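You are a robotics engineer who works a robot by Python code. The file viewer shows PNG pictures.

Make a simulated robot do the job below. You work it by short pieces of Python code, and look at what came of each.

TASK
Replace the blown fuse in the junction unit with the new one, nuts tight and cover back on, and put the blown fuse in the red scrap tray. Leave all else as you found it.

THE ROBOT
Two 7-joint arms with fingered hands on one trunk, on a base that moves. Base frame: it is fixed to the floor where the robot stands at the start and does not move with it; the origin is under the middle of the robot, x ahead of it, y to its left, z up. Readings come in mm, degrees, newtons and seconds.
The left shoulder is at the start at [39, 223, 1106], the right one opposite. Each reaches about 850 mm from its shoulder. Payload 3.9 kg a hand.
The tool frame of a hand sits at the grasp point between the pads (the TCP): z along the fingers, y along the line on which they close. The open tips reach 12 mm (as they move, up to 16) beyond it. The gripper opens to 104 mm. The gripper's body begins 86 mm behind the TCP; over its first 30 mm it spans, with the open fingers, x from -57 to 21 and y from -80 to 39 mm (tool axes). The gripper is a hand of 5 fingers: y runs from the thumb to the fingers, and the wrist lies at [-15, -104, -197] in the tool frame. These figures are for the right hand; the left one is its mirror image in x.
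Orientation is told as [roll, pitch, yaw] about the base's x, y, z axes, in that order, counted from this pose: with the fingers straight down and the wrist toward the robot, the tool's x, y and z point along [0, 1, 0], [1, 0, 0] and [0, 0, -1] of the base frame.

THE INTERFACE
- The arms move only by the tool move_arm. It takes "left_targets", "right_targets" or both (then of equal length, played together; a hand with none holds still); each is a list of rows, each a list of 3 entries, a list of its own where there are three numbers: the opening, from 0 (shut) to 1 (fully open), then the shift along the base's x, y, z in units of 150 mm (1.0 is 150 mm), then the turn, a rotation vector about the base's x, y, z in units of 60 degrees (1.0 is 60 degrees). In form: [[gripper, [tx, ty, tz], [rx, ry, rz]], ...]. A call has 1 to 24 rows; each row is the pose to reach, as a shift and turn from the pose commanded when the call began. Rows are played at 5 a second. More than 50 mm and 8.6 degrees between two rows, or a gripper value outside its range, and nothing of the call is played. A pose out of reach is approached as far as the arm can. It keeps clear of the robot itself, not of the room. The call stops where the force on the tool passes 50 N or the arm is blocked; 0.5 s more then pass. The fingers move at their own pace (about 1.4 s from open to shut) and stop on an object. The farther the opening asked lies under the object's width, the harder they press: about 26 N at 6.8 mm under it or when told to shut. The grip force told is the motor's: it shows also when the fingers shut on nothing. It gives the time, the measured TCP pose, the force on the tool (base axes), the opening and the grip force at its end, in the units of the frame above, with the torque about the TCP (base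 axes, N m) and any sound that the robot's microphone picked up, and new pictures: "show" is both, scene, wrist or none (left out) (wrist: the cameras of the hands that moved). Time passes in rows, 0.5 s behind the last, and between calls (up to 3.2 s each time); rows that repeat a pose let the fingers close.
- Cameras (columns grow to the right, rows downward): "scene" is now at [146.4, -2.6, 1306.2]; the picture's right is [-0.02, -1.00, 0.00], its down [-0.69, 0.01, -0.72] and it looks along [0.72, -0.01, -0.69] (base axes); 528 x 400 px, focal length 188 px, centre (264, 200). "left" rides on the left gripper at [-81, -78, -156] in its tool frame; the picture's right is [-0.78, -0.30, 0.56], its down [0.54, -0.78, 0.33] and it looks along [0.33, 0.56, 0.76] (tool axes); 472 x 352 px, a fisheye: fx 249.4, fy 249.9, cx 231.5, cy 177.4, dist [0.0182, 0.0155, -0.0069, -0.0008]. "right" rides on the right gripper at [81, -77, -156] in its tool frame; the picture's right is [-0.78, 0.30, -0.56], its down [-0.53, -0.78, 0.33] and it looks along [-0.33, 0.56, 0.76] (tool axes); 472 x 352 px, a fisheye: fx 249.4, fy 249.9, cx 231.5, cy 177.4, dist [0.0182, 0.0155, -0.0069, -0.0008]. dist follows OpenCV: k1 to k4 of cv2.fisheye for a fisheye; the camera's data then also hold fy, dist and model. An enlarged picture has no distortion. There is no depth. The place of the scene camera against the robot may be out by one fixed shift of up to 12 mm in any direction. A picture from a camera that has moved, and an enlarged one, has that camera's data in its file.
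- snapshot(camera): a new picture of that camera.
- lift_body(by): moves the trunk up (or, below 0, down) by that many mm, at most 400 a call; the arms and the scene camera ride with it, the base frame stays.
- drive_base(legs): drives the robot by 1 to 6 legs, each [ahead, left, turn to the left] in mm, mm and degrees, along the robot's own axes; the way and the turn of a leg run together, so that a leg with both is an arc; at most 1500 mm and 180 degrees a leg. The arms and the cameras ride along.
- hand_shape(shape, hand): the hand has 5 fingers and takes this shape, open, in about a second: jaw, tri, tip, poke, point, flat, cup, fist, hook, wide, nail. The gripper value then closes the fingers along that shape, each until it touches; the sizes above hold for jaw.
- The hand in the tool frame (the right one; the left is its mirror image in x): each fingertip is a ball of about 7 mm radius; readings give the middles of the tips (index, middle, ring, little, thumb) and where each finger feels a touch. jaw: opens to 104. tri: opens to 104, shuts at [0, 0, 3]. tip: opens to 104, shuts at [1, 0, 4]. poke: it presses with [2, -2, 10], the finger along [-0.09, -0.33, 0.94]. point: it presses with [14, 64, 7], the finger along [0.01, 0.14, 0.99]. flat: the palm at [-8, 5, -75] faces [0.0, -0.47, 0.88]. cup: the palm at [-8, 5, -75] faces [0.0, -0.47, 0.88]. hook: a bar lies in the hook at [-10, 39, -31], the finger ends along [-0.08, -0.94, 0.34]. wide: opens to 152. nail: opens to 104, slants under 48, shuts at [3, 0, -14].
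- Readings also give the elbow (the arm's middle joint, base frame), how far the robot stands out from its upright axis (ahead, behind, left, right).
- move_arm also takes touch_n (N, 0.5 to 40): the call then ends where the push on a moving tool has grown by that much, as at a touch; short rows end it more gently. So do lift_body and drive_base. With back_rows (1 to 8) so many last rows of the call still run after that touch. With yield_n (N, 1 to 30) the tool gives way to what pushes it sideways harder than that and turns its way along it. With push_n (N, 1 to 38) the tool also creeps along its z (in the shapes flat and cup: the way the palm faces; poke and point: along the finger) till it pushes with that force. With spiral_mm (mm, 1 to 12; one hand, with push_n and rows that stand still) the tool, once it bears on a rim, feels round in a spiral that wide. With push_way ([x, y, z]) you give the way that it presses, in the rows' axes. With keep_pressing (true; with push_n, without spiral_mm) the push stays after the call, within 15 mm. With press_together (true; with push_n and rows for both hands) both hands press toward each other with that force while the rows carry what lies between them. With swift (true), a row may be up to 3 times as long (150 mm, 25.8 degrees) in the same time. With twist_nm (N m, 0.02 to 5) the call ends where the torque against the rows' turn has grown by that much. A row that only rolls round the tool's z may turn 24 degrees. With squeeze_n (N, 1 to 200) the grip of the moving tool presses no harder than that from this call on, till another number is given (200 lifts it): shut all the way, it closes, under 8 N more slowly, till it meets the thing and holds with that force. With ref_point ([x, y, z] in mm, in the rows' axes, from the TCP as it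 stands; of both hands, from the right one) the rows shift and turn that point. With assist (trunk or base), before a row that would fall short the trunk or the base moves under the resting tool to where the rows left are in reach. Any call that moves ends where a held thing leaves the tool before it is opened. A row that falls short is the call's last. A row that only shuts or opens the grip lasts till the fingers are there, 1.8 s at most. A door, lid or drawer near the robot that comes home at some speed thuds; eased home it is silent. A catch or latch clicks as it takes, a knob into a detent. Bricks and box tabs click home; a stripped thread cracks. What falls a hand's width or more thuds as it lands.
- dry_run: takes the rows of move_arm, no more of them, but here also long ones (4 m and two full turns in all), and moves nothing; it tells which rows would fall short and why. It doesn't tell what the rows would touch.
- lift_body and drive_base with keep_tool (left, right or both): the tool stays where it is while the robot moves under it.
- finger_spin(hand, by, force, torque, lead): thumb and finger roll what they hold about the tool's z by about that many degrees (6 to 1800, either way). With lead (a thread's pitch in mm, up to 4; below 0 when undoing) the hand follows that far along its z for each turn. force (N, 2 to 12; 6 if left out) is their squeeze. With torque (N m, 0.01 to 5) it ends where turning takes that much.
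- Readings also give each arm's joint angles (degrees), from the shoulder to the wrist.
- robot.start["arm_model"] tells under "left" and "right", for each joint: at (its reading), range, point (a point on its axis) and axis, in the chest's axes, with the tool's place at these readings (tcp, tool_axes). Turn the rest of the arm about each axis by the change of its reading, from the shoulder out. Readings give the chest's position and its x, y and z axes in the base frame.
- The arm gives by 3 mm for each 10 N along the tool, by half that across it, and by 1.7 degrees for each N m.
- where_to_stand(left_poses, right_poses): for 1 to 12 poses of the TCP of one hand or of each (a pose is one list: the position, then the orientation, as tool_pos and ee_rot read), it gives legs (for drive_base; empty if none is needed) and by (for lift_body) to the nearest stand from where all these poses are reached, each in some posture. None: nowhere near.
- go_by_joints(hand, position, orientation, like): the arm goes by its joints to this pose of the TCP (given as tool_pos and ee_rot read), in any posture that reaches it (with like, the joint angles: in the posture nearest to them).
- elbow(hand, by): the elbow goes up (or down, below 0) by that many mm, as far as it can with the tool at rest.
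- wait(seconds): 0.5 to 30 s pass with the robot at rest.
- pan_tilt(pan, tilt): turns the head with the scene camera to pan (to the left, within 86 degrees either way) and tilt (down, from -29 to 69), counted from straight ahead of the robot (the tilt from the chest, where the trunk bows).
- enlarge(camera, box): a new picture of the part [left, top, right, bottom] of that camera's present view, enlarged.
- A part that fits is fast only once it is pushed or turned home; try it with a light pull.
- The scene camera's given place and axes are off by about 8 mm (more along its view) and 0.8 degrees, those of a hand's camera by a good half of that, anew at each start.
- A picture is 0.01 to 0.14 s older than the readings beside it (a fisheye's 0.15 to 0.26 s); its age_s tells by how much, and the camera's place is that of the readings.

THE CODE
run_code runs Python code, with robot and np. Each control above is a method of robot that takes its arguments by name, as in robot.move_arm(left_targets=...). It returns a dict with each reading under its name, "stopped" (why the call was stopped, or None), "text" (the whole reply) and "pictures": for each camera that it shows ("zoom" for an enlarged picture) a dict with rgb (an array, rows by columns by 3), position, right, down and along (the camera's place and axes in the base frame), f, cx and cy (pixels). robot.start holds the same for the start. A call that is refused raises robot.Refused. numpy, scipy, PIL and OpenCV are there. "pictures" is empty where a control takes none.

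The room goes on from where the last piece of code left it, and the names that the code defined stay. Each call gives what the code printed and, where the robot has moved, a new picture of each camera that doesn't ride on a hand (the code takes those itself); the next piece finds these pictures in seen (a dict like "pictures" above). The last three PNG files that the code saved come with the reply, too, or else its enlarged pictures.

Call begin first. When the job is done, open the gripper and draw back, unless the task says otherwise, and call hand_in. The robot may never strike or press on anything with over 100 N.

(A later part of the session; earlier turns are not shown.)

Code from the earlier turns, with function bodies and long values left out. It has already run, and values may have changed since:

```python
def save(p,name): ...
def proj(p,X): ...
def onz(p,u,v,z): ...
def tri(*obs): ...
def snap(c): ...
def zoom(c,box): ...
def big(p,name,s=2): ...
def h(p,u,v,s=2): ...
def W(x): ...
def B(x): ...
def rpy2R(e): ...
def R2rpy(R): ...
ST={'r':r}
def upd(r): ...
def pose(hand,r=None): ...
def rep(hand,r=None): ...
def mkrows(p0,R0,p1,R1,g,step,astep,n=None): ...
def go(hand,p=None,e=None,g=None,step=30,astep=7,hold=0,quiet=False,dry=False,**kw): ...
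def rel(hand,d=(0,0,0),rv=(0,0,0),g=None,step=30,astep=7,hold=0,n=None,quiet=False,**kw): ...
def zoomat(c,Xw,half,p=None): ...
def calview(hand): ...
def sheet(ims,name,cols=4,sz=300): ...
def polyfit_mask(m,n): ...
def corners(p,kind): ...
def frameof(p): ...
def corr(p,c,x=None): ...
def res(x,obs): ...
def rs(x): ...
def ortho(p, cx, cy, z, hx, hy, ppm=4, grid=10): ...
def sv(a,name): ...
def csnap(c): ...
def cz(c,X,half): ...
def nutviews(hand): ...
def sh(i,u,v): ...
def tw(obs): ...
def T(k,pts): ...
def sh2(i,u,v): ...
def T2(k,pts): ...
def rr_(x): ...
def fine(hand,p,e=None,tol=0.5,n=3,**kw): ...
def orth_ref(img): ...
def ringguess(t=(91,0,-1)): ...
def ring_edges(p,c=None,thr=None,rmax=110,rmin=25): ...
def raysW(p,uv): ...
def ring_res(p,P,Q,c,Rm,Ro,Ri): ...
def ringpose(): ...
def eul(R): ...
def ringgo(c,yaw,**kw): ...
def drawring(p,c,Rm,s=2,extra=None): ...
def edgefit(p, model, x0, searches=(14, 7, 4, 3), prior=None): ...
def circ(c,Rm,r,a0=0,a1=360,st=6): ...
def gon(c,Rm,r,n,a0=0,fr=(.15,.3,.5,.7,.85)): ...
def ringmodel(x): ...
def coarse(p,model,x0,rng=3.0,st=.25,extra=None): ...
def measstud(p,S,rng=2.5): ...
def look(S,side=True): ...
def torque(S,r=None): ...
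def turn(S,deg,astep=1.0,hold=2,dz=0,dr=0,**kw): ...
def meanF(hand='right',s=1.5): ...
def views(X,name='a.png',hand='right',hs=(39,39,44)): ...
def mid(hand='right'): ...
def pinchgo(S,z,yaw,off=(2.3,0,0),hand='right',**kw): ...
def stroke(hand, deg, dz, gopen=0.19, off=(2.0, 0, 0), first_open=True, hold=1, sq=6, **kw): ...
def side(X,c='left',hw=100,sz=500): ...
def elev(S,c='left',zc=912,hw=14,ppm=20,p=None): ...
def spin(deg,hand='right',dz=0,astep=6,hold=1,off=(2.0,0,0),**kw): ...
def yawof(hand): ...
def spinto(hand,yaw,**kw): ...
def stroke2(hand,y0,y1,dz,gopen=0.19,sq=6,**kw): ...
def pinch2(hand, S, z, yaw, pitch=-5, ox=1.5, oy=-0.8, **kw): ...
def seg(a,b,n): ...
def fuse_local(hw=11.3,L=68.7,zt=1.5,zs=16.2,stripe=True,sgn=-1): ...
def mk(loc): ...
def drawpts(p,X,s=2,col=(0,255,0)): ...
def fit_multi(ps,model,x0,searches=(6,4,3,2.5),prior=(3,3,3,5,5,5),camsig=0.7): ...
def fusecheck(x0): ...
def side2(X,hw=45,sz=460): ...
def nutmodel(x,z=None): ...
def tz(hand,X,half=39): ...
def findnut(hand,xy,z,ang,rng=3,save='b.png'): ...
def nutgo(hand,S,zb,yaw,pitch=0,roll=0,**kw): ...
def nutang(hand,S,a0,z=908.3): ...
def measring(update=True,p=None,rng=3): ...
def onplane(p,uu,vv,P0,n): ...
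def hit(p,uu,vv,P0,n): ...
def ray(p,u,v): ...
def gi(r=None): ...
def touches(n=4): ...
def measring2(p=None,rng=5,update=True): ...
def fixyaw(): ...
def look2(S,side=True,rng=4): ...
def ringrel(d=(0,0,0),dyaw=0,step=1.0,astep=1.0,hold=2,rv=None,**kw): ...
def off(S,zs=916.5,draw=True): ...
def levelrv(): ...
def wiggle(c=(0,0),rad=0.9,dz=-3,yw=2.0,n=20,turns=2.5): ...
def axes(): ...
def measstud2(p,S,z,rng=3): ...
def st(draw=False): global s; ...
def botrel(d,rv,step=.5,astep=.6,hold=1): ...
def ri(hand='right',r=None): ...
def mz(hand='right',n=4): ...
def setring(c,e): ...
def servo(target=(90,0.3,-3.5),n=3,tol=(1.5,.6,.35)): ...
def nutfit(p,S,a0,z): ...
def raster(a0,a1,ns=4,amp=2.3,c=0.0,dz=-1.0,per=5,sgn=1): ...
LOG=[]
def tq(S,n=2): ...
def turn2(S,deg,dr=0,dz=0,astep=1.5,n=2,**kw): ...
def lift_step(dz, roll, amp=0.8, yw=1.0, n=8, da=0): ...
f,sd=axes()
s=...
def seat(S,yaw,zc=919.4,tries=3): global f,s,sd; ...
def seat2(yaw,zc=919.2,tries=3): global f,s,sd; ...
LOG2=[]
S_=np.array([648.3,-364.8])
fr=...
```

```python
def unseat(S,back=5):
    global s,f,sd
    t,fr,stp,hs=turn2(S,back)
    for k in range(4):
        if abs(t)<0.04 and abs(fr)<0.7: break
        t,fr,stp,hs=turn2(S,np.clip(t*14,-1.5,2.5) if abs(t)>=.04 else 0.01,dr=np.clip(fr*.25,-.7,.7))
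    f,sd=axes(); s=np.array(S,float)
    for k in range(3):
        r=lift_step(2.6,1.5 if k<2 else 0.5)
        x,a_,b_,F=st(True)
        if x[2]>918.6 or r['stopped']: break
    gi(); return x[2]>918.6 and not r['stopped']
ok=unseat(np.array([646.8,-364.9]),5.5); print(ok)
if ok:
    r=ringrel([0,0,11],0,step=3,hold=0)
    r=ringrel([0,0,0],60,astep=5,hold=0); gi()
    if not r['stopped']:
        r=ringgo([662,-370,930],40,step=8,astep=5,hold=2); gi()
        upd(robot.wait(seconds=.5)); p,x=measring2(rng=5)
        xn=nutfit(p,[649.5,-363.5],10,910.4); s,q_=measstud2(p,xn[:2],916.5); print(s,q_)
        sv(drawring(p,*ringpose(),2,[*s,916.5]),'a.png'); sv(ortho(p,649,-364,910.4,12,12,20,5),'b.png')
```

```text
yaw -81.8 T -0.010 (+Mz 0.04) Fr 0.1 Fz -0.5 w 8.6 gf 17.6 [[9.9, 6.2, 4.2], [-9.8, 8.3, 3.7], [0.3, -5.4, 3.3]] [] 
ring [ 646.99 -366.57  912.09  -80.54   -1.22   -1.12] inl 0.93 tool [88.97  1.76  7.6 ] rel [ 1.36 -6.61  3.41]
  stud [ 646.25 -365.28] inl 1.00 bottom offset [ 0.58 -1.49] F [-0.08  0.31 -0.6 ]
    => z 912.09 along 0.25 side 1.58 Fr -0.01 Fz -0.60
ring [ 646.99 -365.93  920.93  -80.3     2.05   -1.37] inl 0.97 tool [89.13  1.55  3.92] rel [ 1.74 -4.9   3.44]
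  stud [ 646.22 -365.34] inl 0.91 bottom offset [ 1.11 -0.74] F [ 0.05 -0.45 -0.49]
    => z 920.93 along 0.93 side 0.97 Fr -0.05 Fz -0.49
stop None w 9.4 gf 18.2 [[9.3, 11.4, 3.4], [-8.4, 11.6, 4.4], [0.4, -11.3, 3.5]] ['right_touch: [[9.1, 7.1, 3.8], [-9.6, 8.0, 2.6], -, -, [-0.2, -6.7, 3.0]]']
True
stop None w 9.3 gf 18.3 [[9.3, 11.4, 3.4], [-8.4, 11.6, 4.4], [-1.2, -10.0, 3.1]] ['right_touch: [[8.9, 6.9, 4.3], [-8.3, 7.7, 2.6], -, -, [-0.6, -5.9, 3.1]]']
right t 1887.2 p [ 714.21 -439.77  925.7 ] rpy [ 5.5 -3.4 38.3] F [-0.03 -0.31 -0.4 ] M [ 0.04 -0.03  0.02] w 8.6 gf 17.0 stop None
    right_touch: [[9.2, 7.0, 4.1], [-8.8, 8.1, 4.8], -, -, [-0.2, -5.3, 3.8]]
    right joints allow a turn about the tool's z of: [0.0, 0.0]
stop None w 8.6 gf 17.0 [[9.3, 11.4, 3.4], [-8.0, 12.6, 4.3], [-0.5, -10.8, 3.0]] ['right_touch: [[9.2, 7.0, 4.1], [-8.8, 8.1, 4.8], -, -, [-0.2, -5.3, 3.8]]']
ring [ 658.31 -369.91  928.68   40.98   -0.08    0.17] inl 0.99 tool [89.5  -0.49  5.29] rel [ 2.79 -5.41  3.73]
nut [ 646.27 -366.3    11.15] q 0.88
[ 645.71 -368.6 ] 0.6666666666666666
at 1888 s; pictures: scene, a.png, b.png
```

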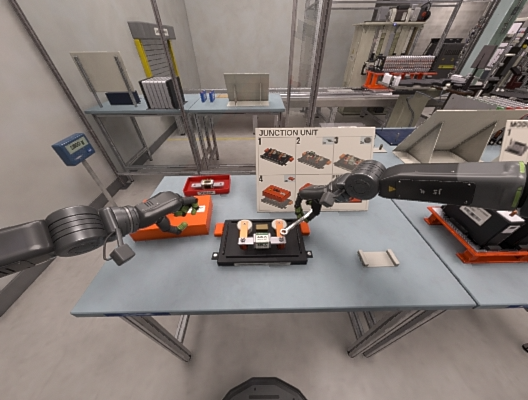

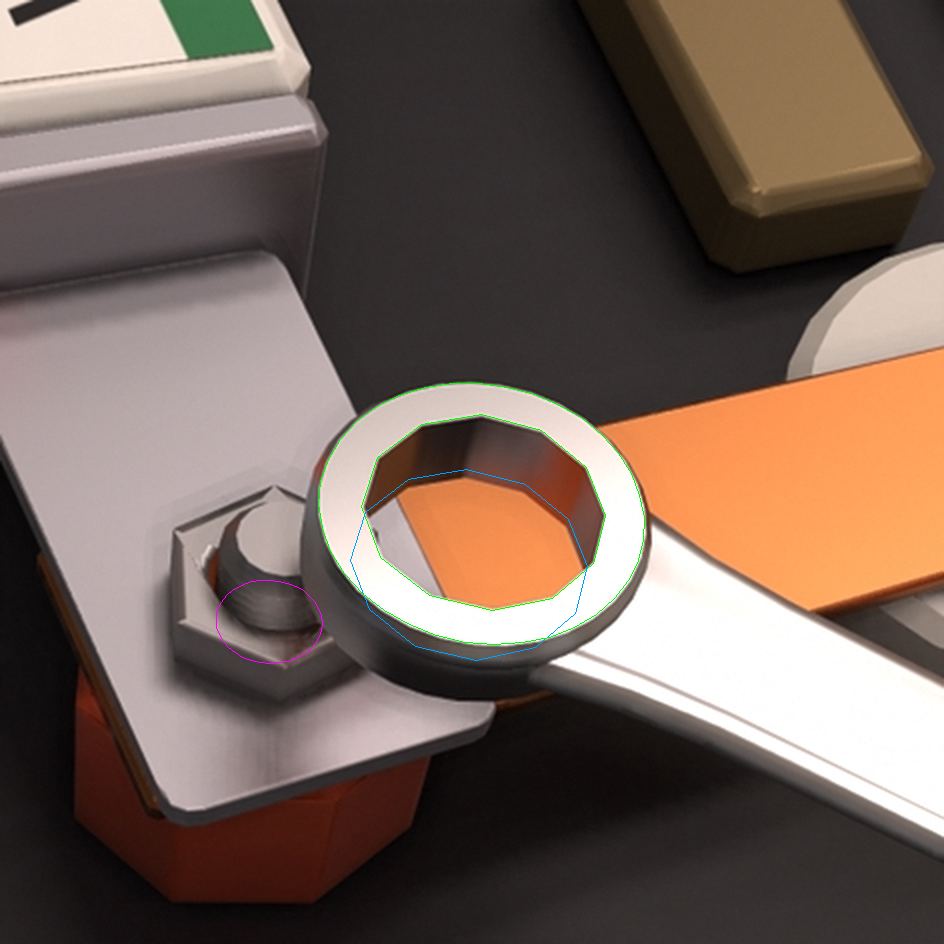

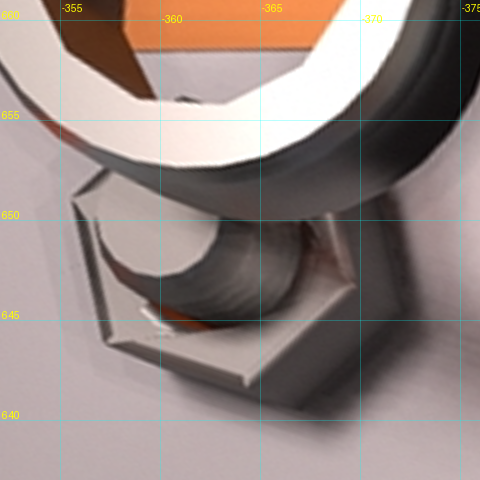

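```python
r=ringgo([655,-366,930],-18,step=8,astep=5,hold=2); gi()
upd(robot.wait(seconds=.5)); p,x=measring2(rng=5)
r=ringgo([648.6,-364.0,928],-18,step=3,astep=2,hold=1,quiet=True)
r=ringrel([0,0,-5.5],0,step=2,hold=1); f,sd=axes()
upd(robot.wait(seconds=.5)); measring2(rng=5); s=np.array([648.6,-364.])
x,a_,b_,F=st(True)
```

```text
right t 1890.6 p [ 624.42 -449.81  926.  ] rpy [  5.3  -3.8 -20.7] F [-0.07  0.58 -0.4 ] M [ 0.03 -0.05  0.01] w 8.4 gf 17.6 stop None
    right_touch: [[9.4, 7.2, 4.1], [-9.1, 7.7, 3.9], -, -, [0.0, -6.3, 3.6]]
    right joints allow a turn about the tool's z of: [270.0, -70.0]
stop None w 8.4 gf 17.6 [[10.1, 11.5, 4.2], [-8.0, 12.5, 4.4], [-0.5, -10.8, 3.0]] ['right_touch: [[9.4, 7.2, 4.1], [-9.1, 7.7, 3.9], -, -, [0.0, -6.3, 3.6]]']
ring [ 656.09 -365.94  929.08  -17.93   -0.41    0.32] inl 0.99 tool [89.44  0.43  5.22] rel [ 2.71 -5.53  4.27]
ring [ 651.52 -364.76  923.91  -19.49    0.16    0.57] inl 0.99 tool [89.47  2.78  5.35] rel [ 1.1  -5.06  4.38]
ring [ 650.45 -364.51  924.2   -18.7     0.37    0.49] inl 0.99 tool [89.26  1.7   5.07] rel [ 1.88 -4.81  4.37]
  stud [ 650.17 -364.05] inl 0.87 bottom offset [ 0.23 -0.38] F [ 0.16  0.09 -0.93]
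    => z 924.20 along -0.29 side 0.33 Fr 0.14 Fz -0.93
at 1894 s; pictures: scene, a.png
```

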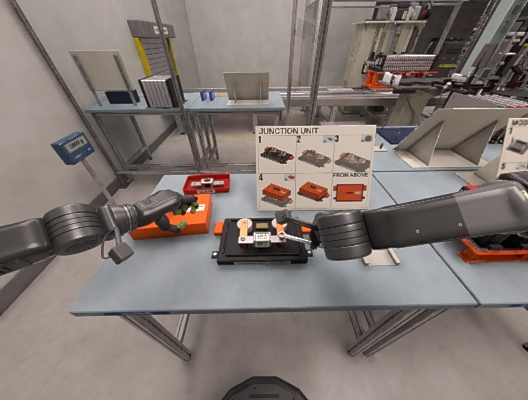

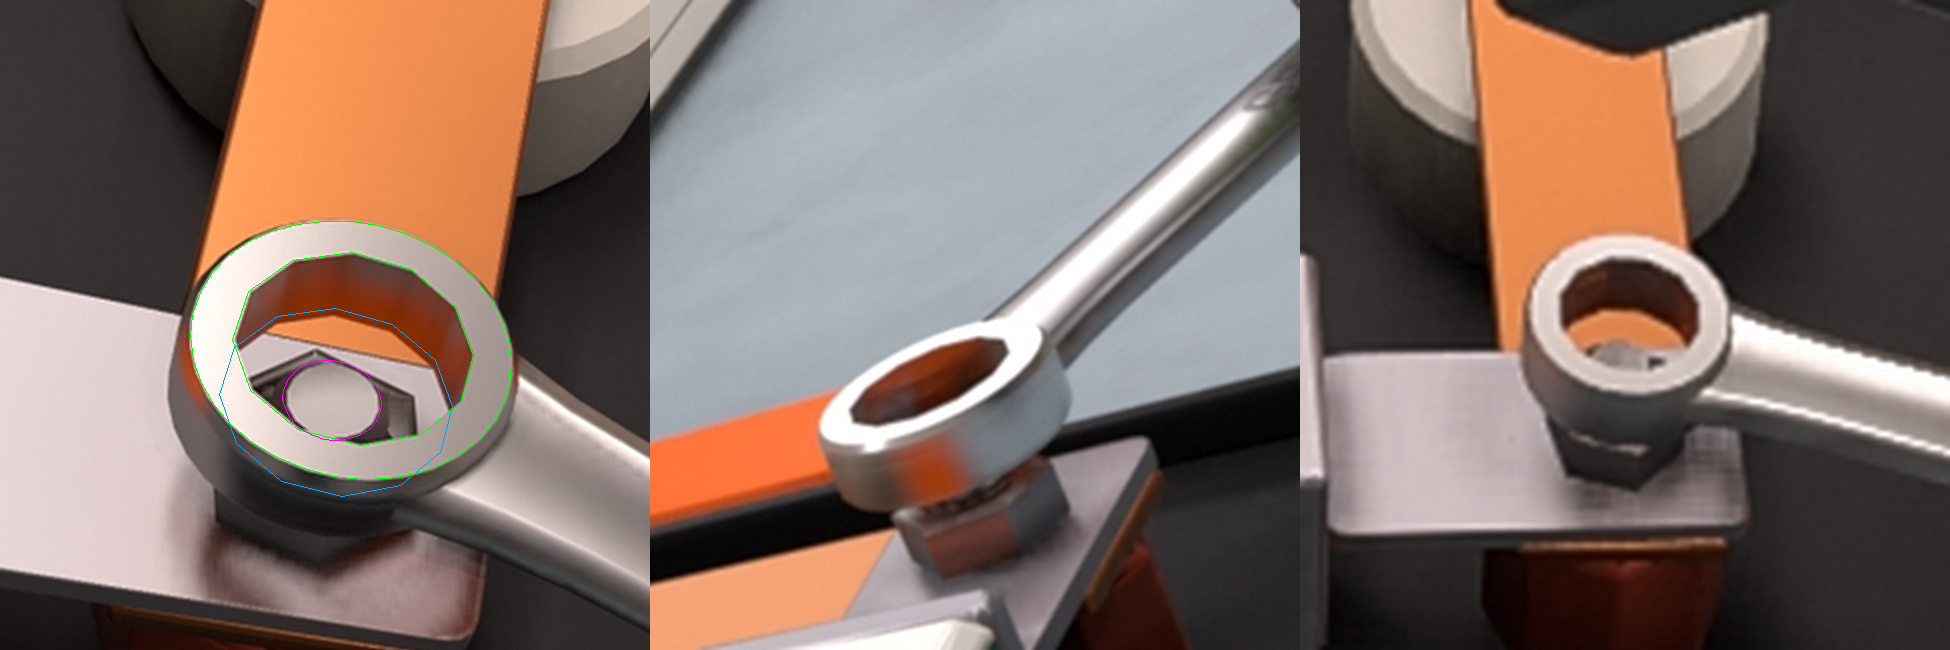

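```python
ok=seat2(-18.0,zc=918.9); print(ok)
```

```text
ring [ 650.37 -364.61  924.29  -18.94    0.27    0.61] inl 0.99 tool [89.25  1.67  4.98] rel [ 1.65 -4.92  4.47]
  stud [ 650.13 -364.13] inl 0.87 bottom offset [ 0.17 -0.41] F [ 0.18  0.04 -0.76]
    => z 924.29 along -0.33 side 0.29 Fr 0.09 Fz -0.76
ring [ 646.9  -364.93  919.94  -16.21    2.28   -0.58] inl 0.90 tool [88.74 -0.25  1.29] rel [ 3.41 -3.05  4.05]
  stud [ 649.68 -366.25] inl 1.00 bottom offset [-2.6   1.63] F [-0.23 -0.06 -0.28]
    => z 919.94 along 0.70 side -2.99 Fr -0.13 Fz -0.28
ring [ 649.2  -364.98  915.44  -16.59    0.4    -0.05] inl 0.98 tool [89.49  0.43  4.33] rel [ 3.18 -4.95  4.55]
  stud [ 648.78 -364.92] inl 1.00 bottom offset [0.44 0.  ] F [-0.5  -0.01 -0.46]
    => z 915.44 along 0.15 side 0.42 Fr -0.17 Fz -0.46
ring [ 650.05 -365.48  915.1   -17.77    1.51   -0.16] inl 0.98 tool [88.94  0.69  2.52] rel [ 1.92 -3.94  4.33]
  stud [ 649.65 -365.1 ] inl 1.00 bottom offset [ 0.49 -0.16] F [ 0.01  0.42 -0.7 ]
    => z 915.10 along 0.00 side 0.51 Fr 0.40 Fz -0.70
stop None w 8.9 gf 17.6 [[8.9, 11.3, 4.4], [-8.3, 12.9, 3.6], [0.3, -11.2, 1.8]] ['right_touch: [[7.6, 5.9, 4.4], [-7.9, 7.7, 4.1], -, -, [-0.1, -5.7, 3.3]]']
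True
at 1904 s; pictures: scene, a.png
```

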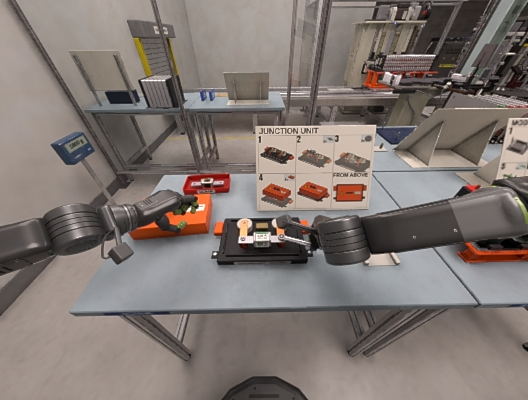

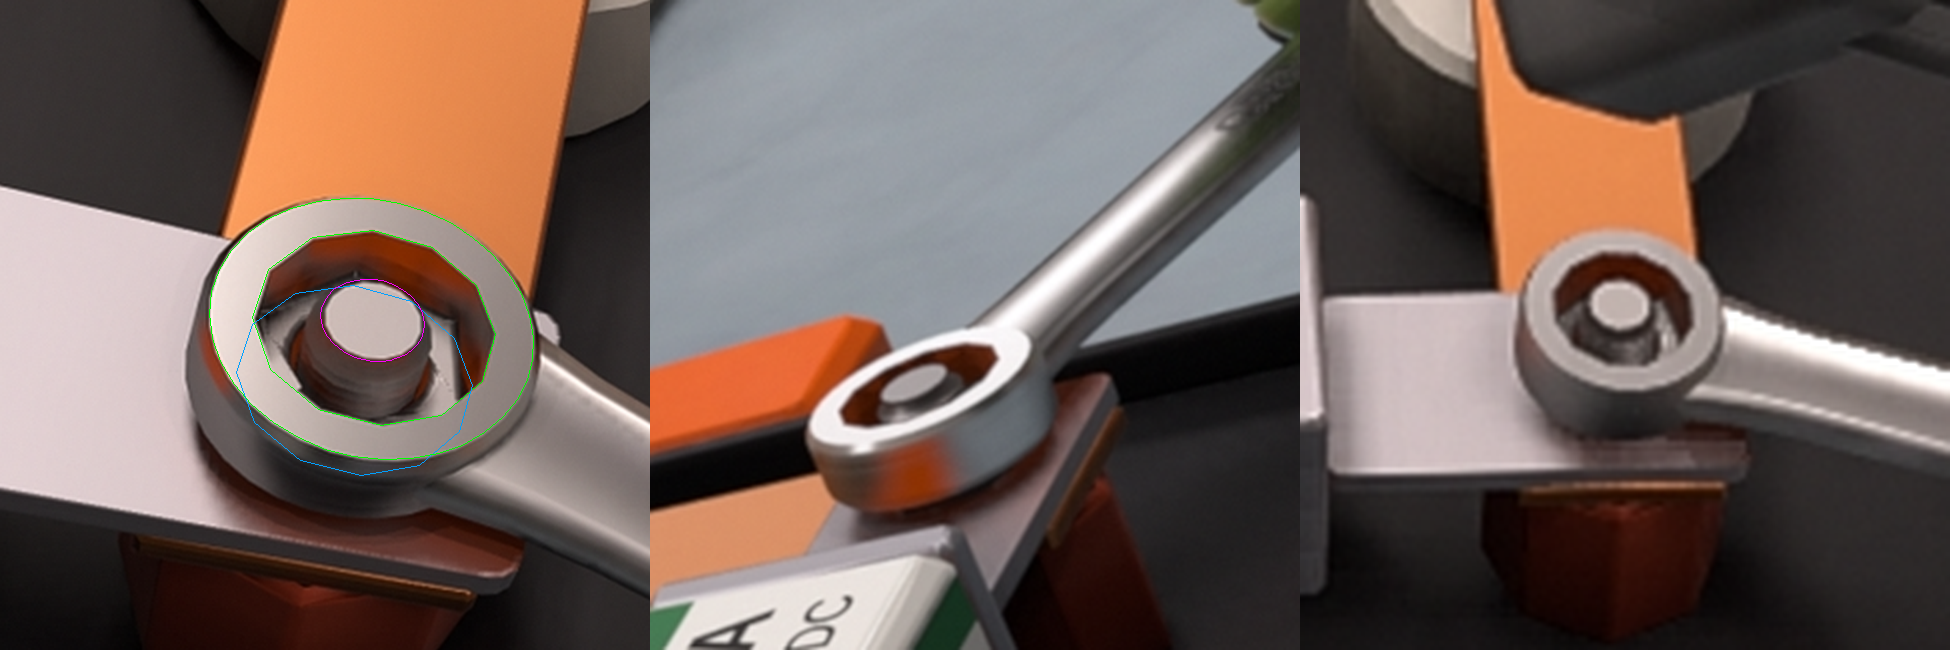

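```python
S_=np.array([649.4,-365.0]); fr=0; T3=[]
for k in range(10):
    t,fr,stp,hs=turn2(S_+np.array([-.12,0])*k,-4,dr=np.clip(fr*.25,-.7,.7),n=3,dz=0.2 if 1<k<6 else 0); T3.append(t)
    if abs(t)>1.1 or stp or hs: break
    if len(T3)>5 and np.mean(T3[-2:])<np.mean(T3[-5:-3])-0.08: print('falling'); break
x,a_,b_,F=st(True)
```

```text
yaw -23.6 T -0.028 (+Mz 0.06) Fr 0.4 Fz -0.5 w 8.7 gf 18.1 [[8.9, 7.3, 4.2], [-10.7, 9.2, 4.1], [0.1, -5.0, 2.7]] [] 
yaw -27.9 T 0.411 (+Mz 0.04) Fr 0.1 Fz 0.5 w 9.4 gf 18.0 [[9.4, 7.4, 3.6], [-10.4, 10.2, 4.8], [-0.4, -5.4, 3.2]] [] 
yaw -31.8 T 0.530 (+Mz 0.06) Fr -0.7 Fz 0.2 w 9.9 gf 17.4 [[7.4, 8.7, 3.4], [-9.0, 10.7, 3.3], [0.6, -3.8, 1.8]] [] 
yaw -35.7 T 0.623 (+Mz 0.08) Fr -0.6 Fz 0.8 w 9.4 gf 17.9 [[7.7, 9.1, 4.2], [-9.0, 10.8, 4.5], [-0.6, -3.7, 2.9]] [] 
yaw -39.9 T 0.656 (+Mz 0.10) Fr 0.4 Fz -0.1 w 10.6 gf 17.6 [[8.3, 7.9, 2.7], [-11.7, 10.5, 4.0], [0.2, -4.1, 2.4]] [] 
yaw -44.1 T 0.677 (+Mz 0.07) Fr 0.6 Fz 0.2 w 9.5 gf 17.8 [[9.1, 8.4, 4.5], [-9.1, 11.0, 4.0], [0.1, -3.6, 3.2]] [] 
yaw -48.0 T 0.745 (+Mz 0.12) Fr 1.6 Fz 0.5 w 9.8 gf 17.7 [[9.0, 8.2, 3.5], [-9.9, 10.9, 4.0], [0.7, -4.9, 3.6]] [] 
yaw -51.8 T 0.686 (+Mz 0.06) Fr 1.8 Fz 0.7 w 9.4 gf 17.7 [[8.9, 7.4, 3.6], [-7.1, 10.0, 1.9], [0.7, -5.1, 2.3]] [] 
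yaw -55.6 T 0.682 (+Mz 0.14) Fr -0.0 Fz 0.4 w 10.4 gf 18.1 [[9.2, 8.1, 3.5], [-10.9, 10.9, 3.0], [1.0, -5.9, 2.8]] [] 
yaw -59.9 T 0.800 (+Mz 0.11) Fr -0.1 Fz 0.8 w 9.6 gf 18.2 [[9.1, 8.2, 4.0], [-10.3, 11.3, 4.4], [-0.3, -4.9, 2.7]] [] 
ring [ 648.93 -366.21  914.49  -53.87   -0.01    0.21] inl 0.97 tool [88.22 -4.01  4.55] rel [ 6.04 -5.19  5.48]
  stud [ 648.63 -365.9 ] inl 1.00 bottom offset [ 0.27 -0.29] F [ 5.57 -7.09  0.67]
    => z 914.49 along -0.19 side 0.35 Fr -4.93 Fz 0.67
at 1933 s; pictures: scene, a.png
```

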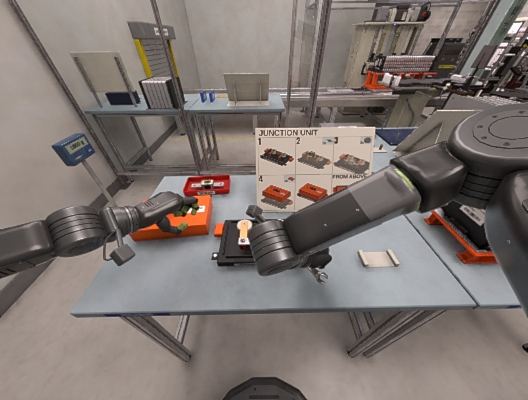

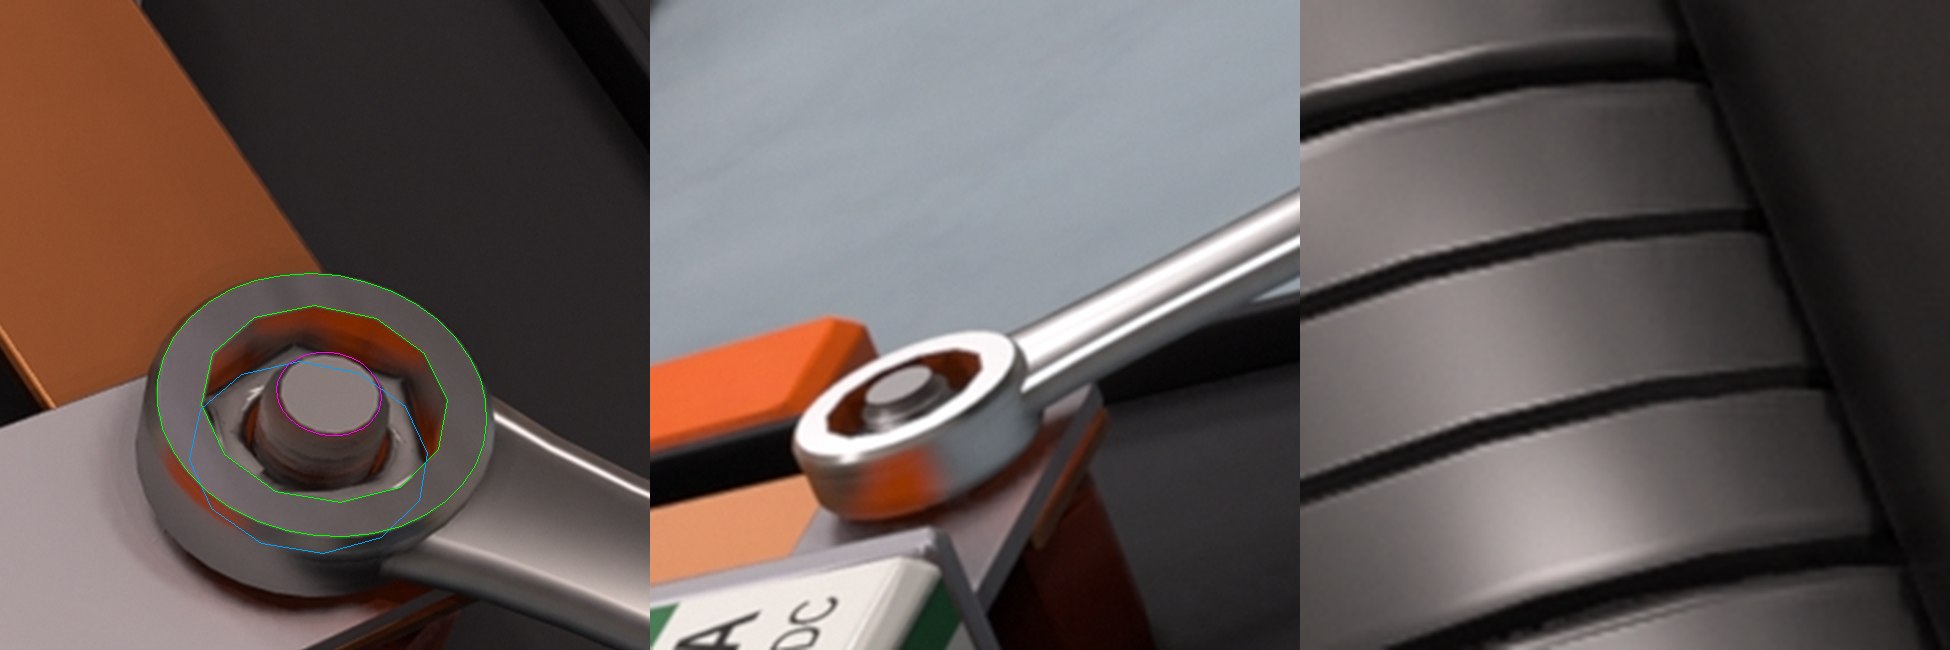

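```python
S_=np.array([648.3,-365.4])
for k in range(7):
    t,fr,stp,hs=turn2(S_+np.array([-.2,0])*k,-4,dr=np.clip(fr*.25,-.7,.7),n=3,dz=0.2 if k<3 else 0); T3.append(t)
    if abs(t)>1.08 or stp or hs: break
    if np.mean(T3[-2:])<np.mean(T3[-5:-3])-0.1: print('falling'); break
x,a_,b_,F=st(True)
```

```text
yaw -63.9 T 0.794 (+Mz 0.09) Fr -2.0 Fz 0.2 w 10.4 gf 17.9 [[7.8, 8.3, 3.2], [-10.7, 10.9, 4.2], [0.0, -4.7, 2.7]] [] 
yaw -67.9 T 1.420 (+Mz 0.19) Fr -2.3 Fz -0.7 w 9.9 gf 17.9 [[7.5, 11.6, 4.0], [-10.0, 15.2, 4.5], [0.0, -1.2, 2.4]] [] 
ring [ 646.38 -366.49  914.25  -57.39   -0.37    0.15] inl 0.95 tool [87.51 -6.47  4.49] rel [10.54 -5.08  6.01]
  stud [ 646.   -366.06] inl 1.00 bottom offset [ 0.32 -0.45] F [  7.84 -11.45  -1.09]
    => z 914.25 along -0.32 side 0.45 Fr -8.33 Fz -1.09
at 1939 s; pictures: scene, a.png
```

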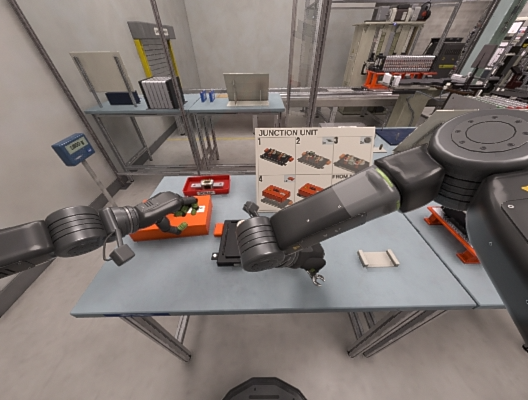

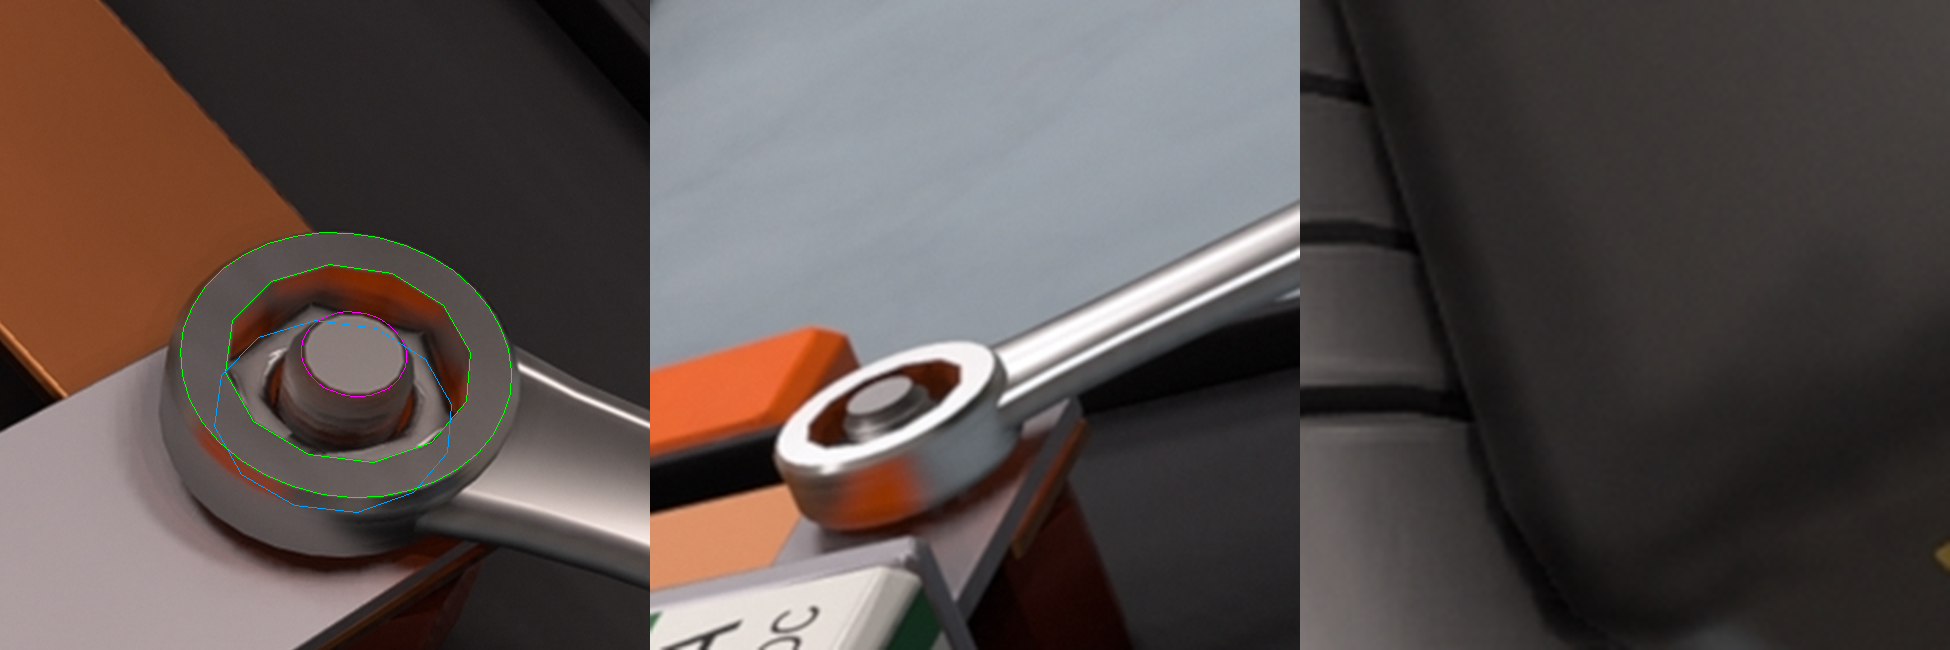

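```python
S_=np.array([647.3,-365.8])
t,fr,stp,hs=turn2(S_,5)
ok=unseat(S_,5); print(ok)
if ok:
    r=ringrel([0,0,14],0,step=3,hold=1); gi()
    upd(robot.wait(seconds=.5)); p,x=measring2(rng=5)
```

```text
yaw -63.0 T 0.453 (+Mz 0.04) Fr 1.6 Fz 0.3 w 9.5 gf 17.5 [[8.9, 10.6, 3.5], [-9.9, 12.0, 4.4], [0.8, -3.0, 2.7]] [] 
yaw -57.6 T -0.049 (+Mz 0.07) Fr 2.7 Fz -0.2 w 10.1 gf 17.7 [[8.7, 8.5, 3.8], [-8.0, 10.1, 3.4], [0.5, -4.9, 2.4]] [] 
yaw -57.7 T -0.016 (+Mz 0.04) Fr 2.4 Fz -0.2 w 9.7 gf 17.8 [[10.2, 8.3, 4.0], [-9.0, 9.4, 3.2], [1.5, -4.7, 4.1]] [] 
yaw -57.7 T -0.033 (+Mz 0.07) Fr 2.0 Fz -0.2 w 9.8 gf 18.1 [[10.0, 8.1, 3.4], [-9.3, 10.0, 3.6], [2.4, -4.8, 2.9]] [] 
yaw -57.1 T -0.062 (+Mz 0.05) Fr 0.5 Fz -0.5 w 9.7 gf 18.0 [[10.7, 8.9, 4.1], [-9.0, 9.9, 3.8], [1.8, -5.4, 2.4]] [] 
ring [ 648.89 -365.56  913.34  -52.18   -2.34    0.28] inl 0.96 tool [89.15 -0.78 11.06] rel [ 5.25 -9.13  5.23]
  stud [ 648.39 -365.44] inl 1.00 bottom offset [ 0.2 -0.3] F [-1.12  0.45 -0.54]
    => z 913.34 along -0.07 side 0.36 Fr -0.51 Fz -0.54
ring [ 648.01 -365.78  913.26  -52.17   -5.42   -2.27] inl 0.94 tool [89.09 -2.24 15.81] rel [  5.85 -13.28   2.78]
  stud [ 647.41 -366.14] inl 1.00 bottom offset [ 0.17 -0.42] F [ 0.1  -0.26 -0.42]
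    => z 913.26 along -0.17 side 0.42 Fr -0.10 Fz -0.42
ring [ 648.86 -366.22  913.31  -52.07   -6.7    -1.85] inl 0.98 tool [88.43 -1.55 18.19] rel [  6.14 -14.96   2.99]
  stud [ 648.07 -366.6 ] inl 1.00 bottom offset [ 0.15 -0.47] F [ 0.76 -1.1  -1.13]
    => z 913.31 along -0.21 side 0.45 Fr -0.21 Fz -1.13
stop None w 8.4 gf 15.7 [[9.9, 14.5, 4.1], [-9.0, 13.6, 5.1], [1.1, -8.1, 2.5]] ['right_touch: [[10.3, 9.9, 4.8], [-8.1, 12.4, 1.1], -, -, [0.5, -3.5, 1.9]]']
False
at 1957 s; pictures: scene, a.png
```

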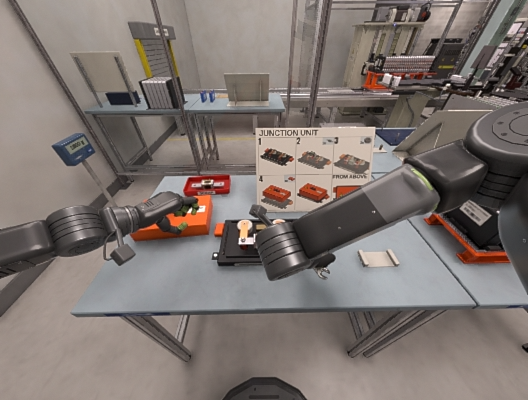

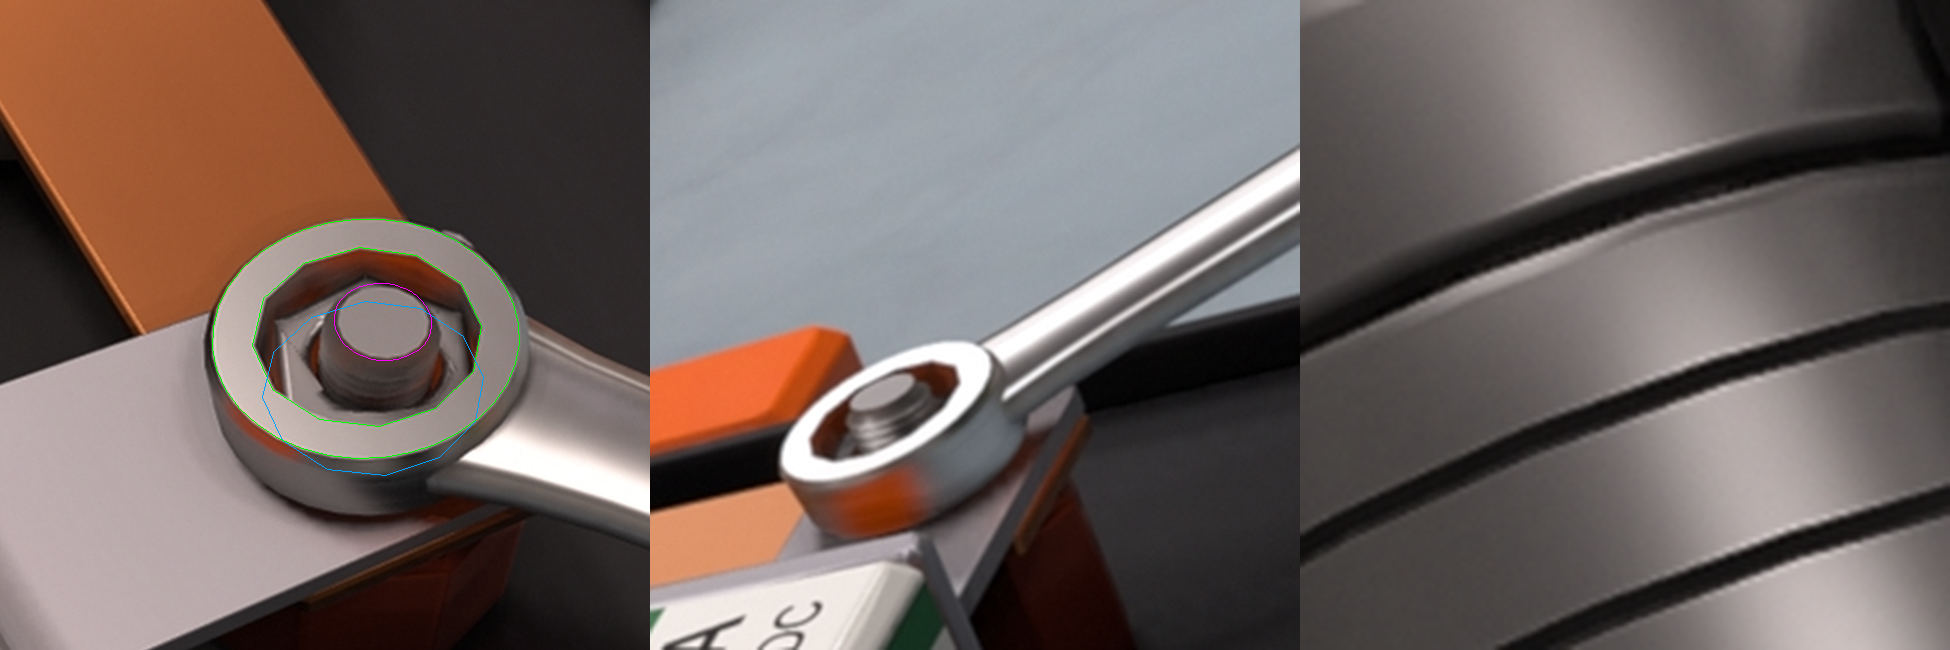

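```python
f,sd=axes()
r=lift_step(-5.0,-3.5,yw=0.3); x,a_,b_,F=st(False); gi()
r=lift_step(-4.0,-2.5,yw=0.3); x,a_,b_,F=st(True); gi()
```

```text
ring [ 652.6  -369.74  901.5   -54.56   -7.99   -5.68] inl 0.66 tool [89.74  2.71 20.14] rel [  3.43 -13.24  -0.71]
  stud [ 649.01 -365.67] inl 1.00 bottom offset [-1.01 -2.38] F [ 0.21 -1.67 -2.75]
    => z 901.50 along -2.26 side 1.26 Fr -0.86 Fz -2.75
stop None w 4.5 gf 3.9 [[8.9, 10.2, 3.5], [-8.7, 5.3, 1.6], [0.1, -3.4, 0.0]] ['right_touch: [[9.7, 10.3, -6.2], -, -, -, [-1.1, -0.9, -3.3]]']
ring [ 653.08 -371.96  898.49  -49.66  -21.12   -7.45] inl 0.71 tool [89.08  4.36 21.57] rel [  9.59 -25.09  -1.75]
  stud [ 649.04 -366.27] inl 1.00 bottom offset [-1.14 -2.28] F [ 0.9  -2.38 -1.34]
    => z 898.49 along -2.30 side 1.09 Fr -0.75 Fz -1.34
stop None w 3.7 gf 0.1 [[8.6, 9.7, 3.7], [-9.3, 8.8, 4.3], [0.3, -9.6, 2.2]] ['right_touch: [[9.8, 9.4, -4.1], -, -, -, -]']
at 1961 s; pictures: scene, a.png
```

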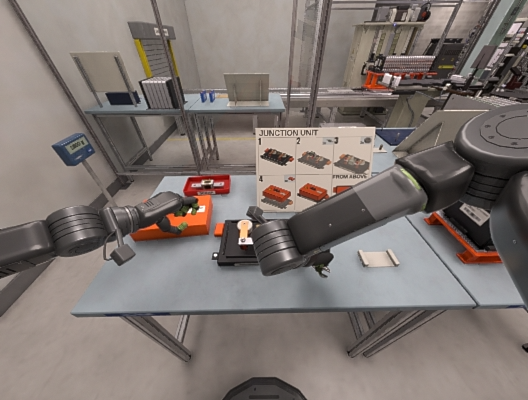

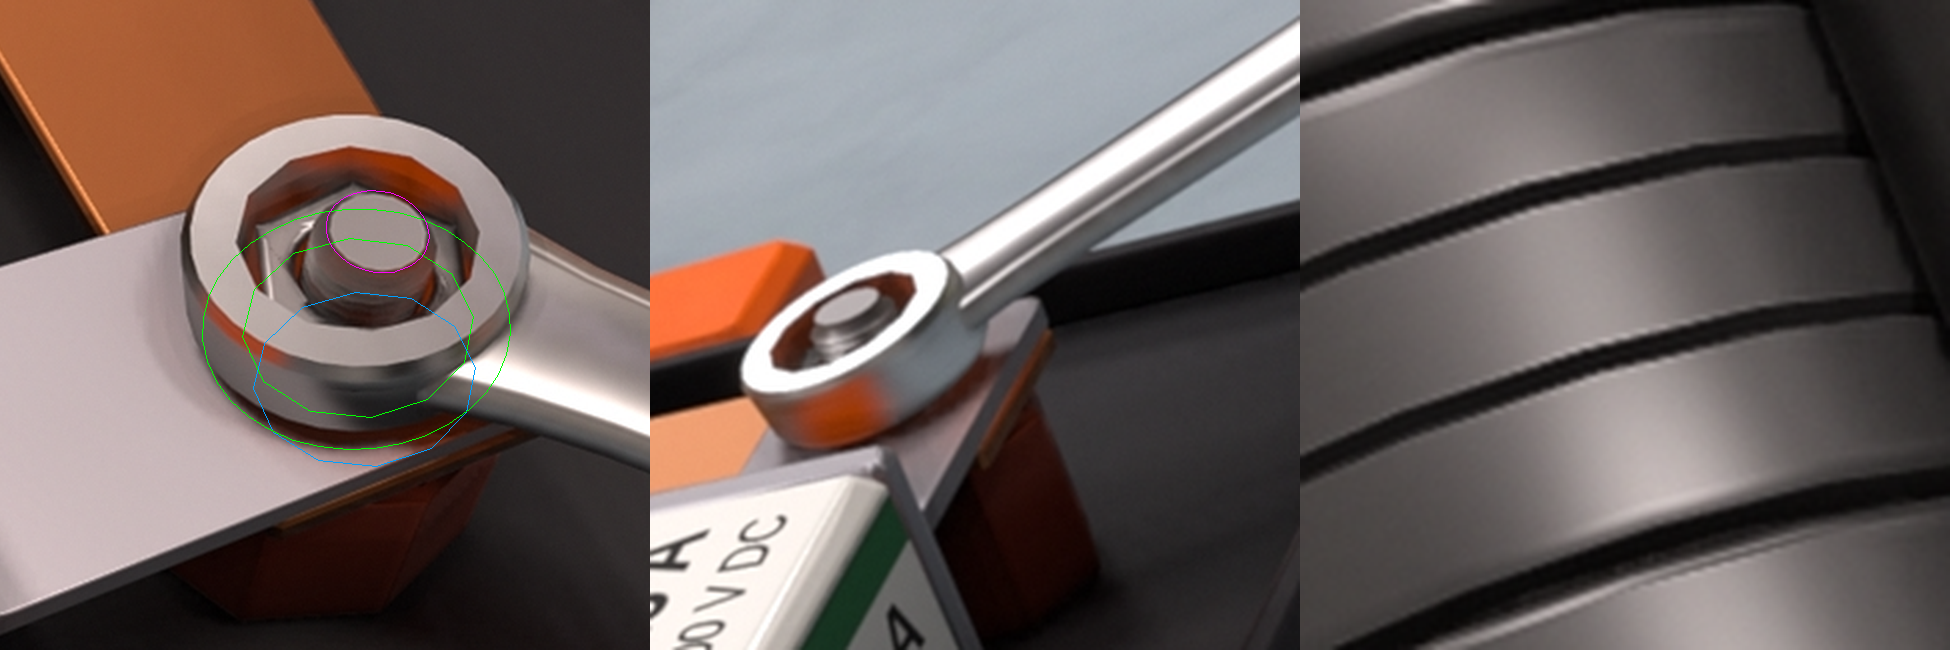

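```python
p_,R_=pose('right'); print(p_,R2rpy(R_))
setring([649,-366,914.3],[-53,-7,0]); p,x=measring2(rng=4)
mid=(p_+ringpose()[0])/2
big(tz('right',mid,85),'a.png'); big(cz('left',p_*.7+mid*.3,60),'b.png'); big(cz('scene',p_,70),'c.png')
print(ST['r']['right_fingertips'],ST['r']['right_touch'])
```

```text
[ 574.  -416.4  912.3] [  4.7  -4.6 -57.2]
ring [ 649.68 -365.6   915.    -52.42   -8.43   -0.45] inl 0.98 tool [91.06 -1.49  4.65] rel [  5.52 -12.7    4.64]
[[8.6, 9.7, 3.7], [-9.3, 8.8, 4.3], [-25.2, -7.1, -54.3], [-37.6, -7.5, -62.5], [0.3, -9.6, 2.2]] [[9.8, 9.4, -4.1], None, None, None, None]
at 1961 s; pictures: a.png, b.png, c.png
```

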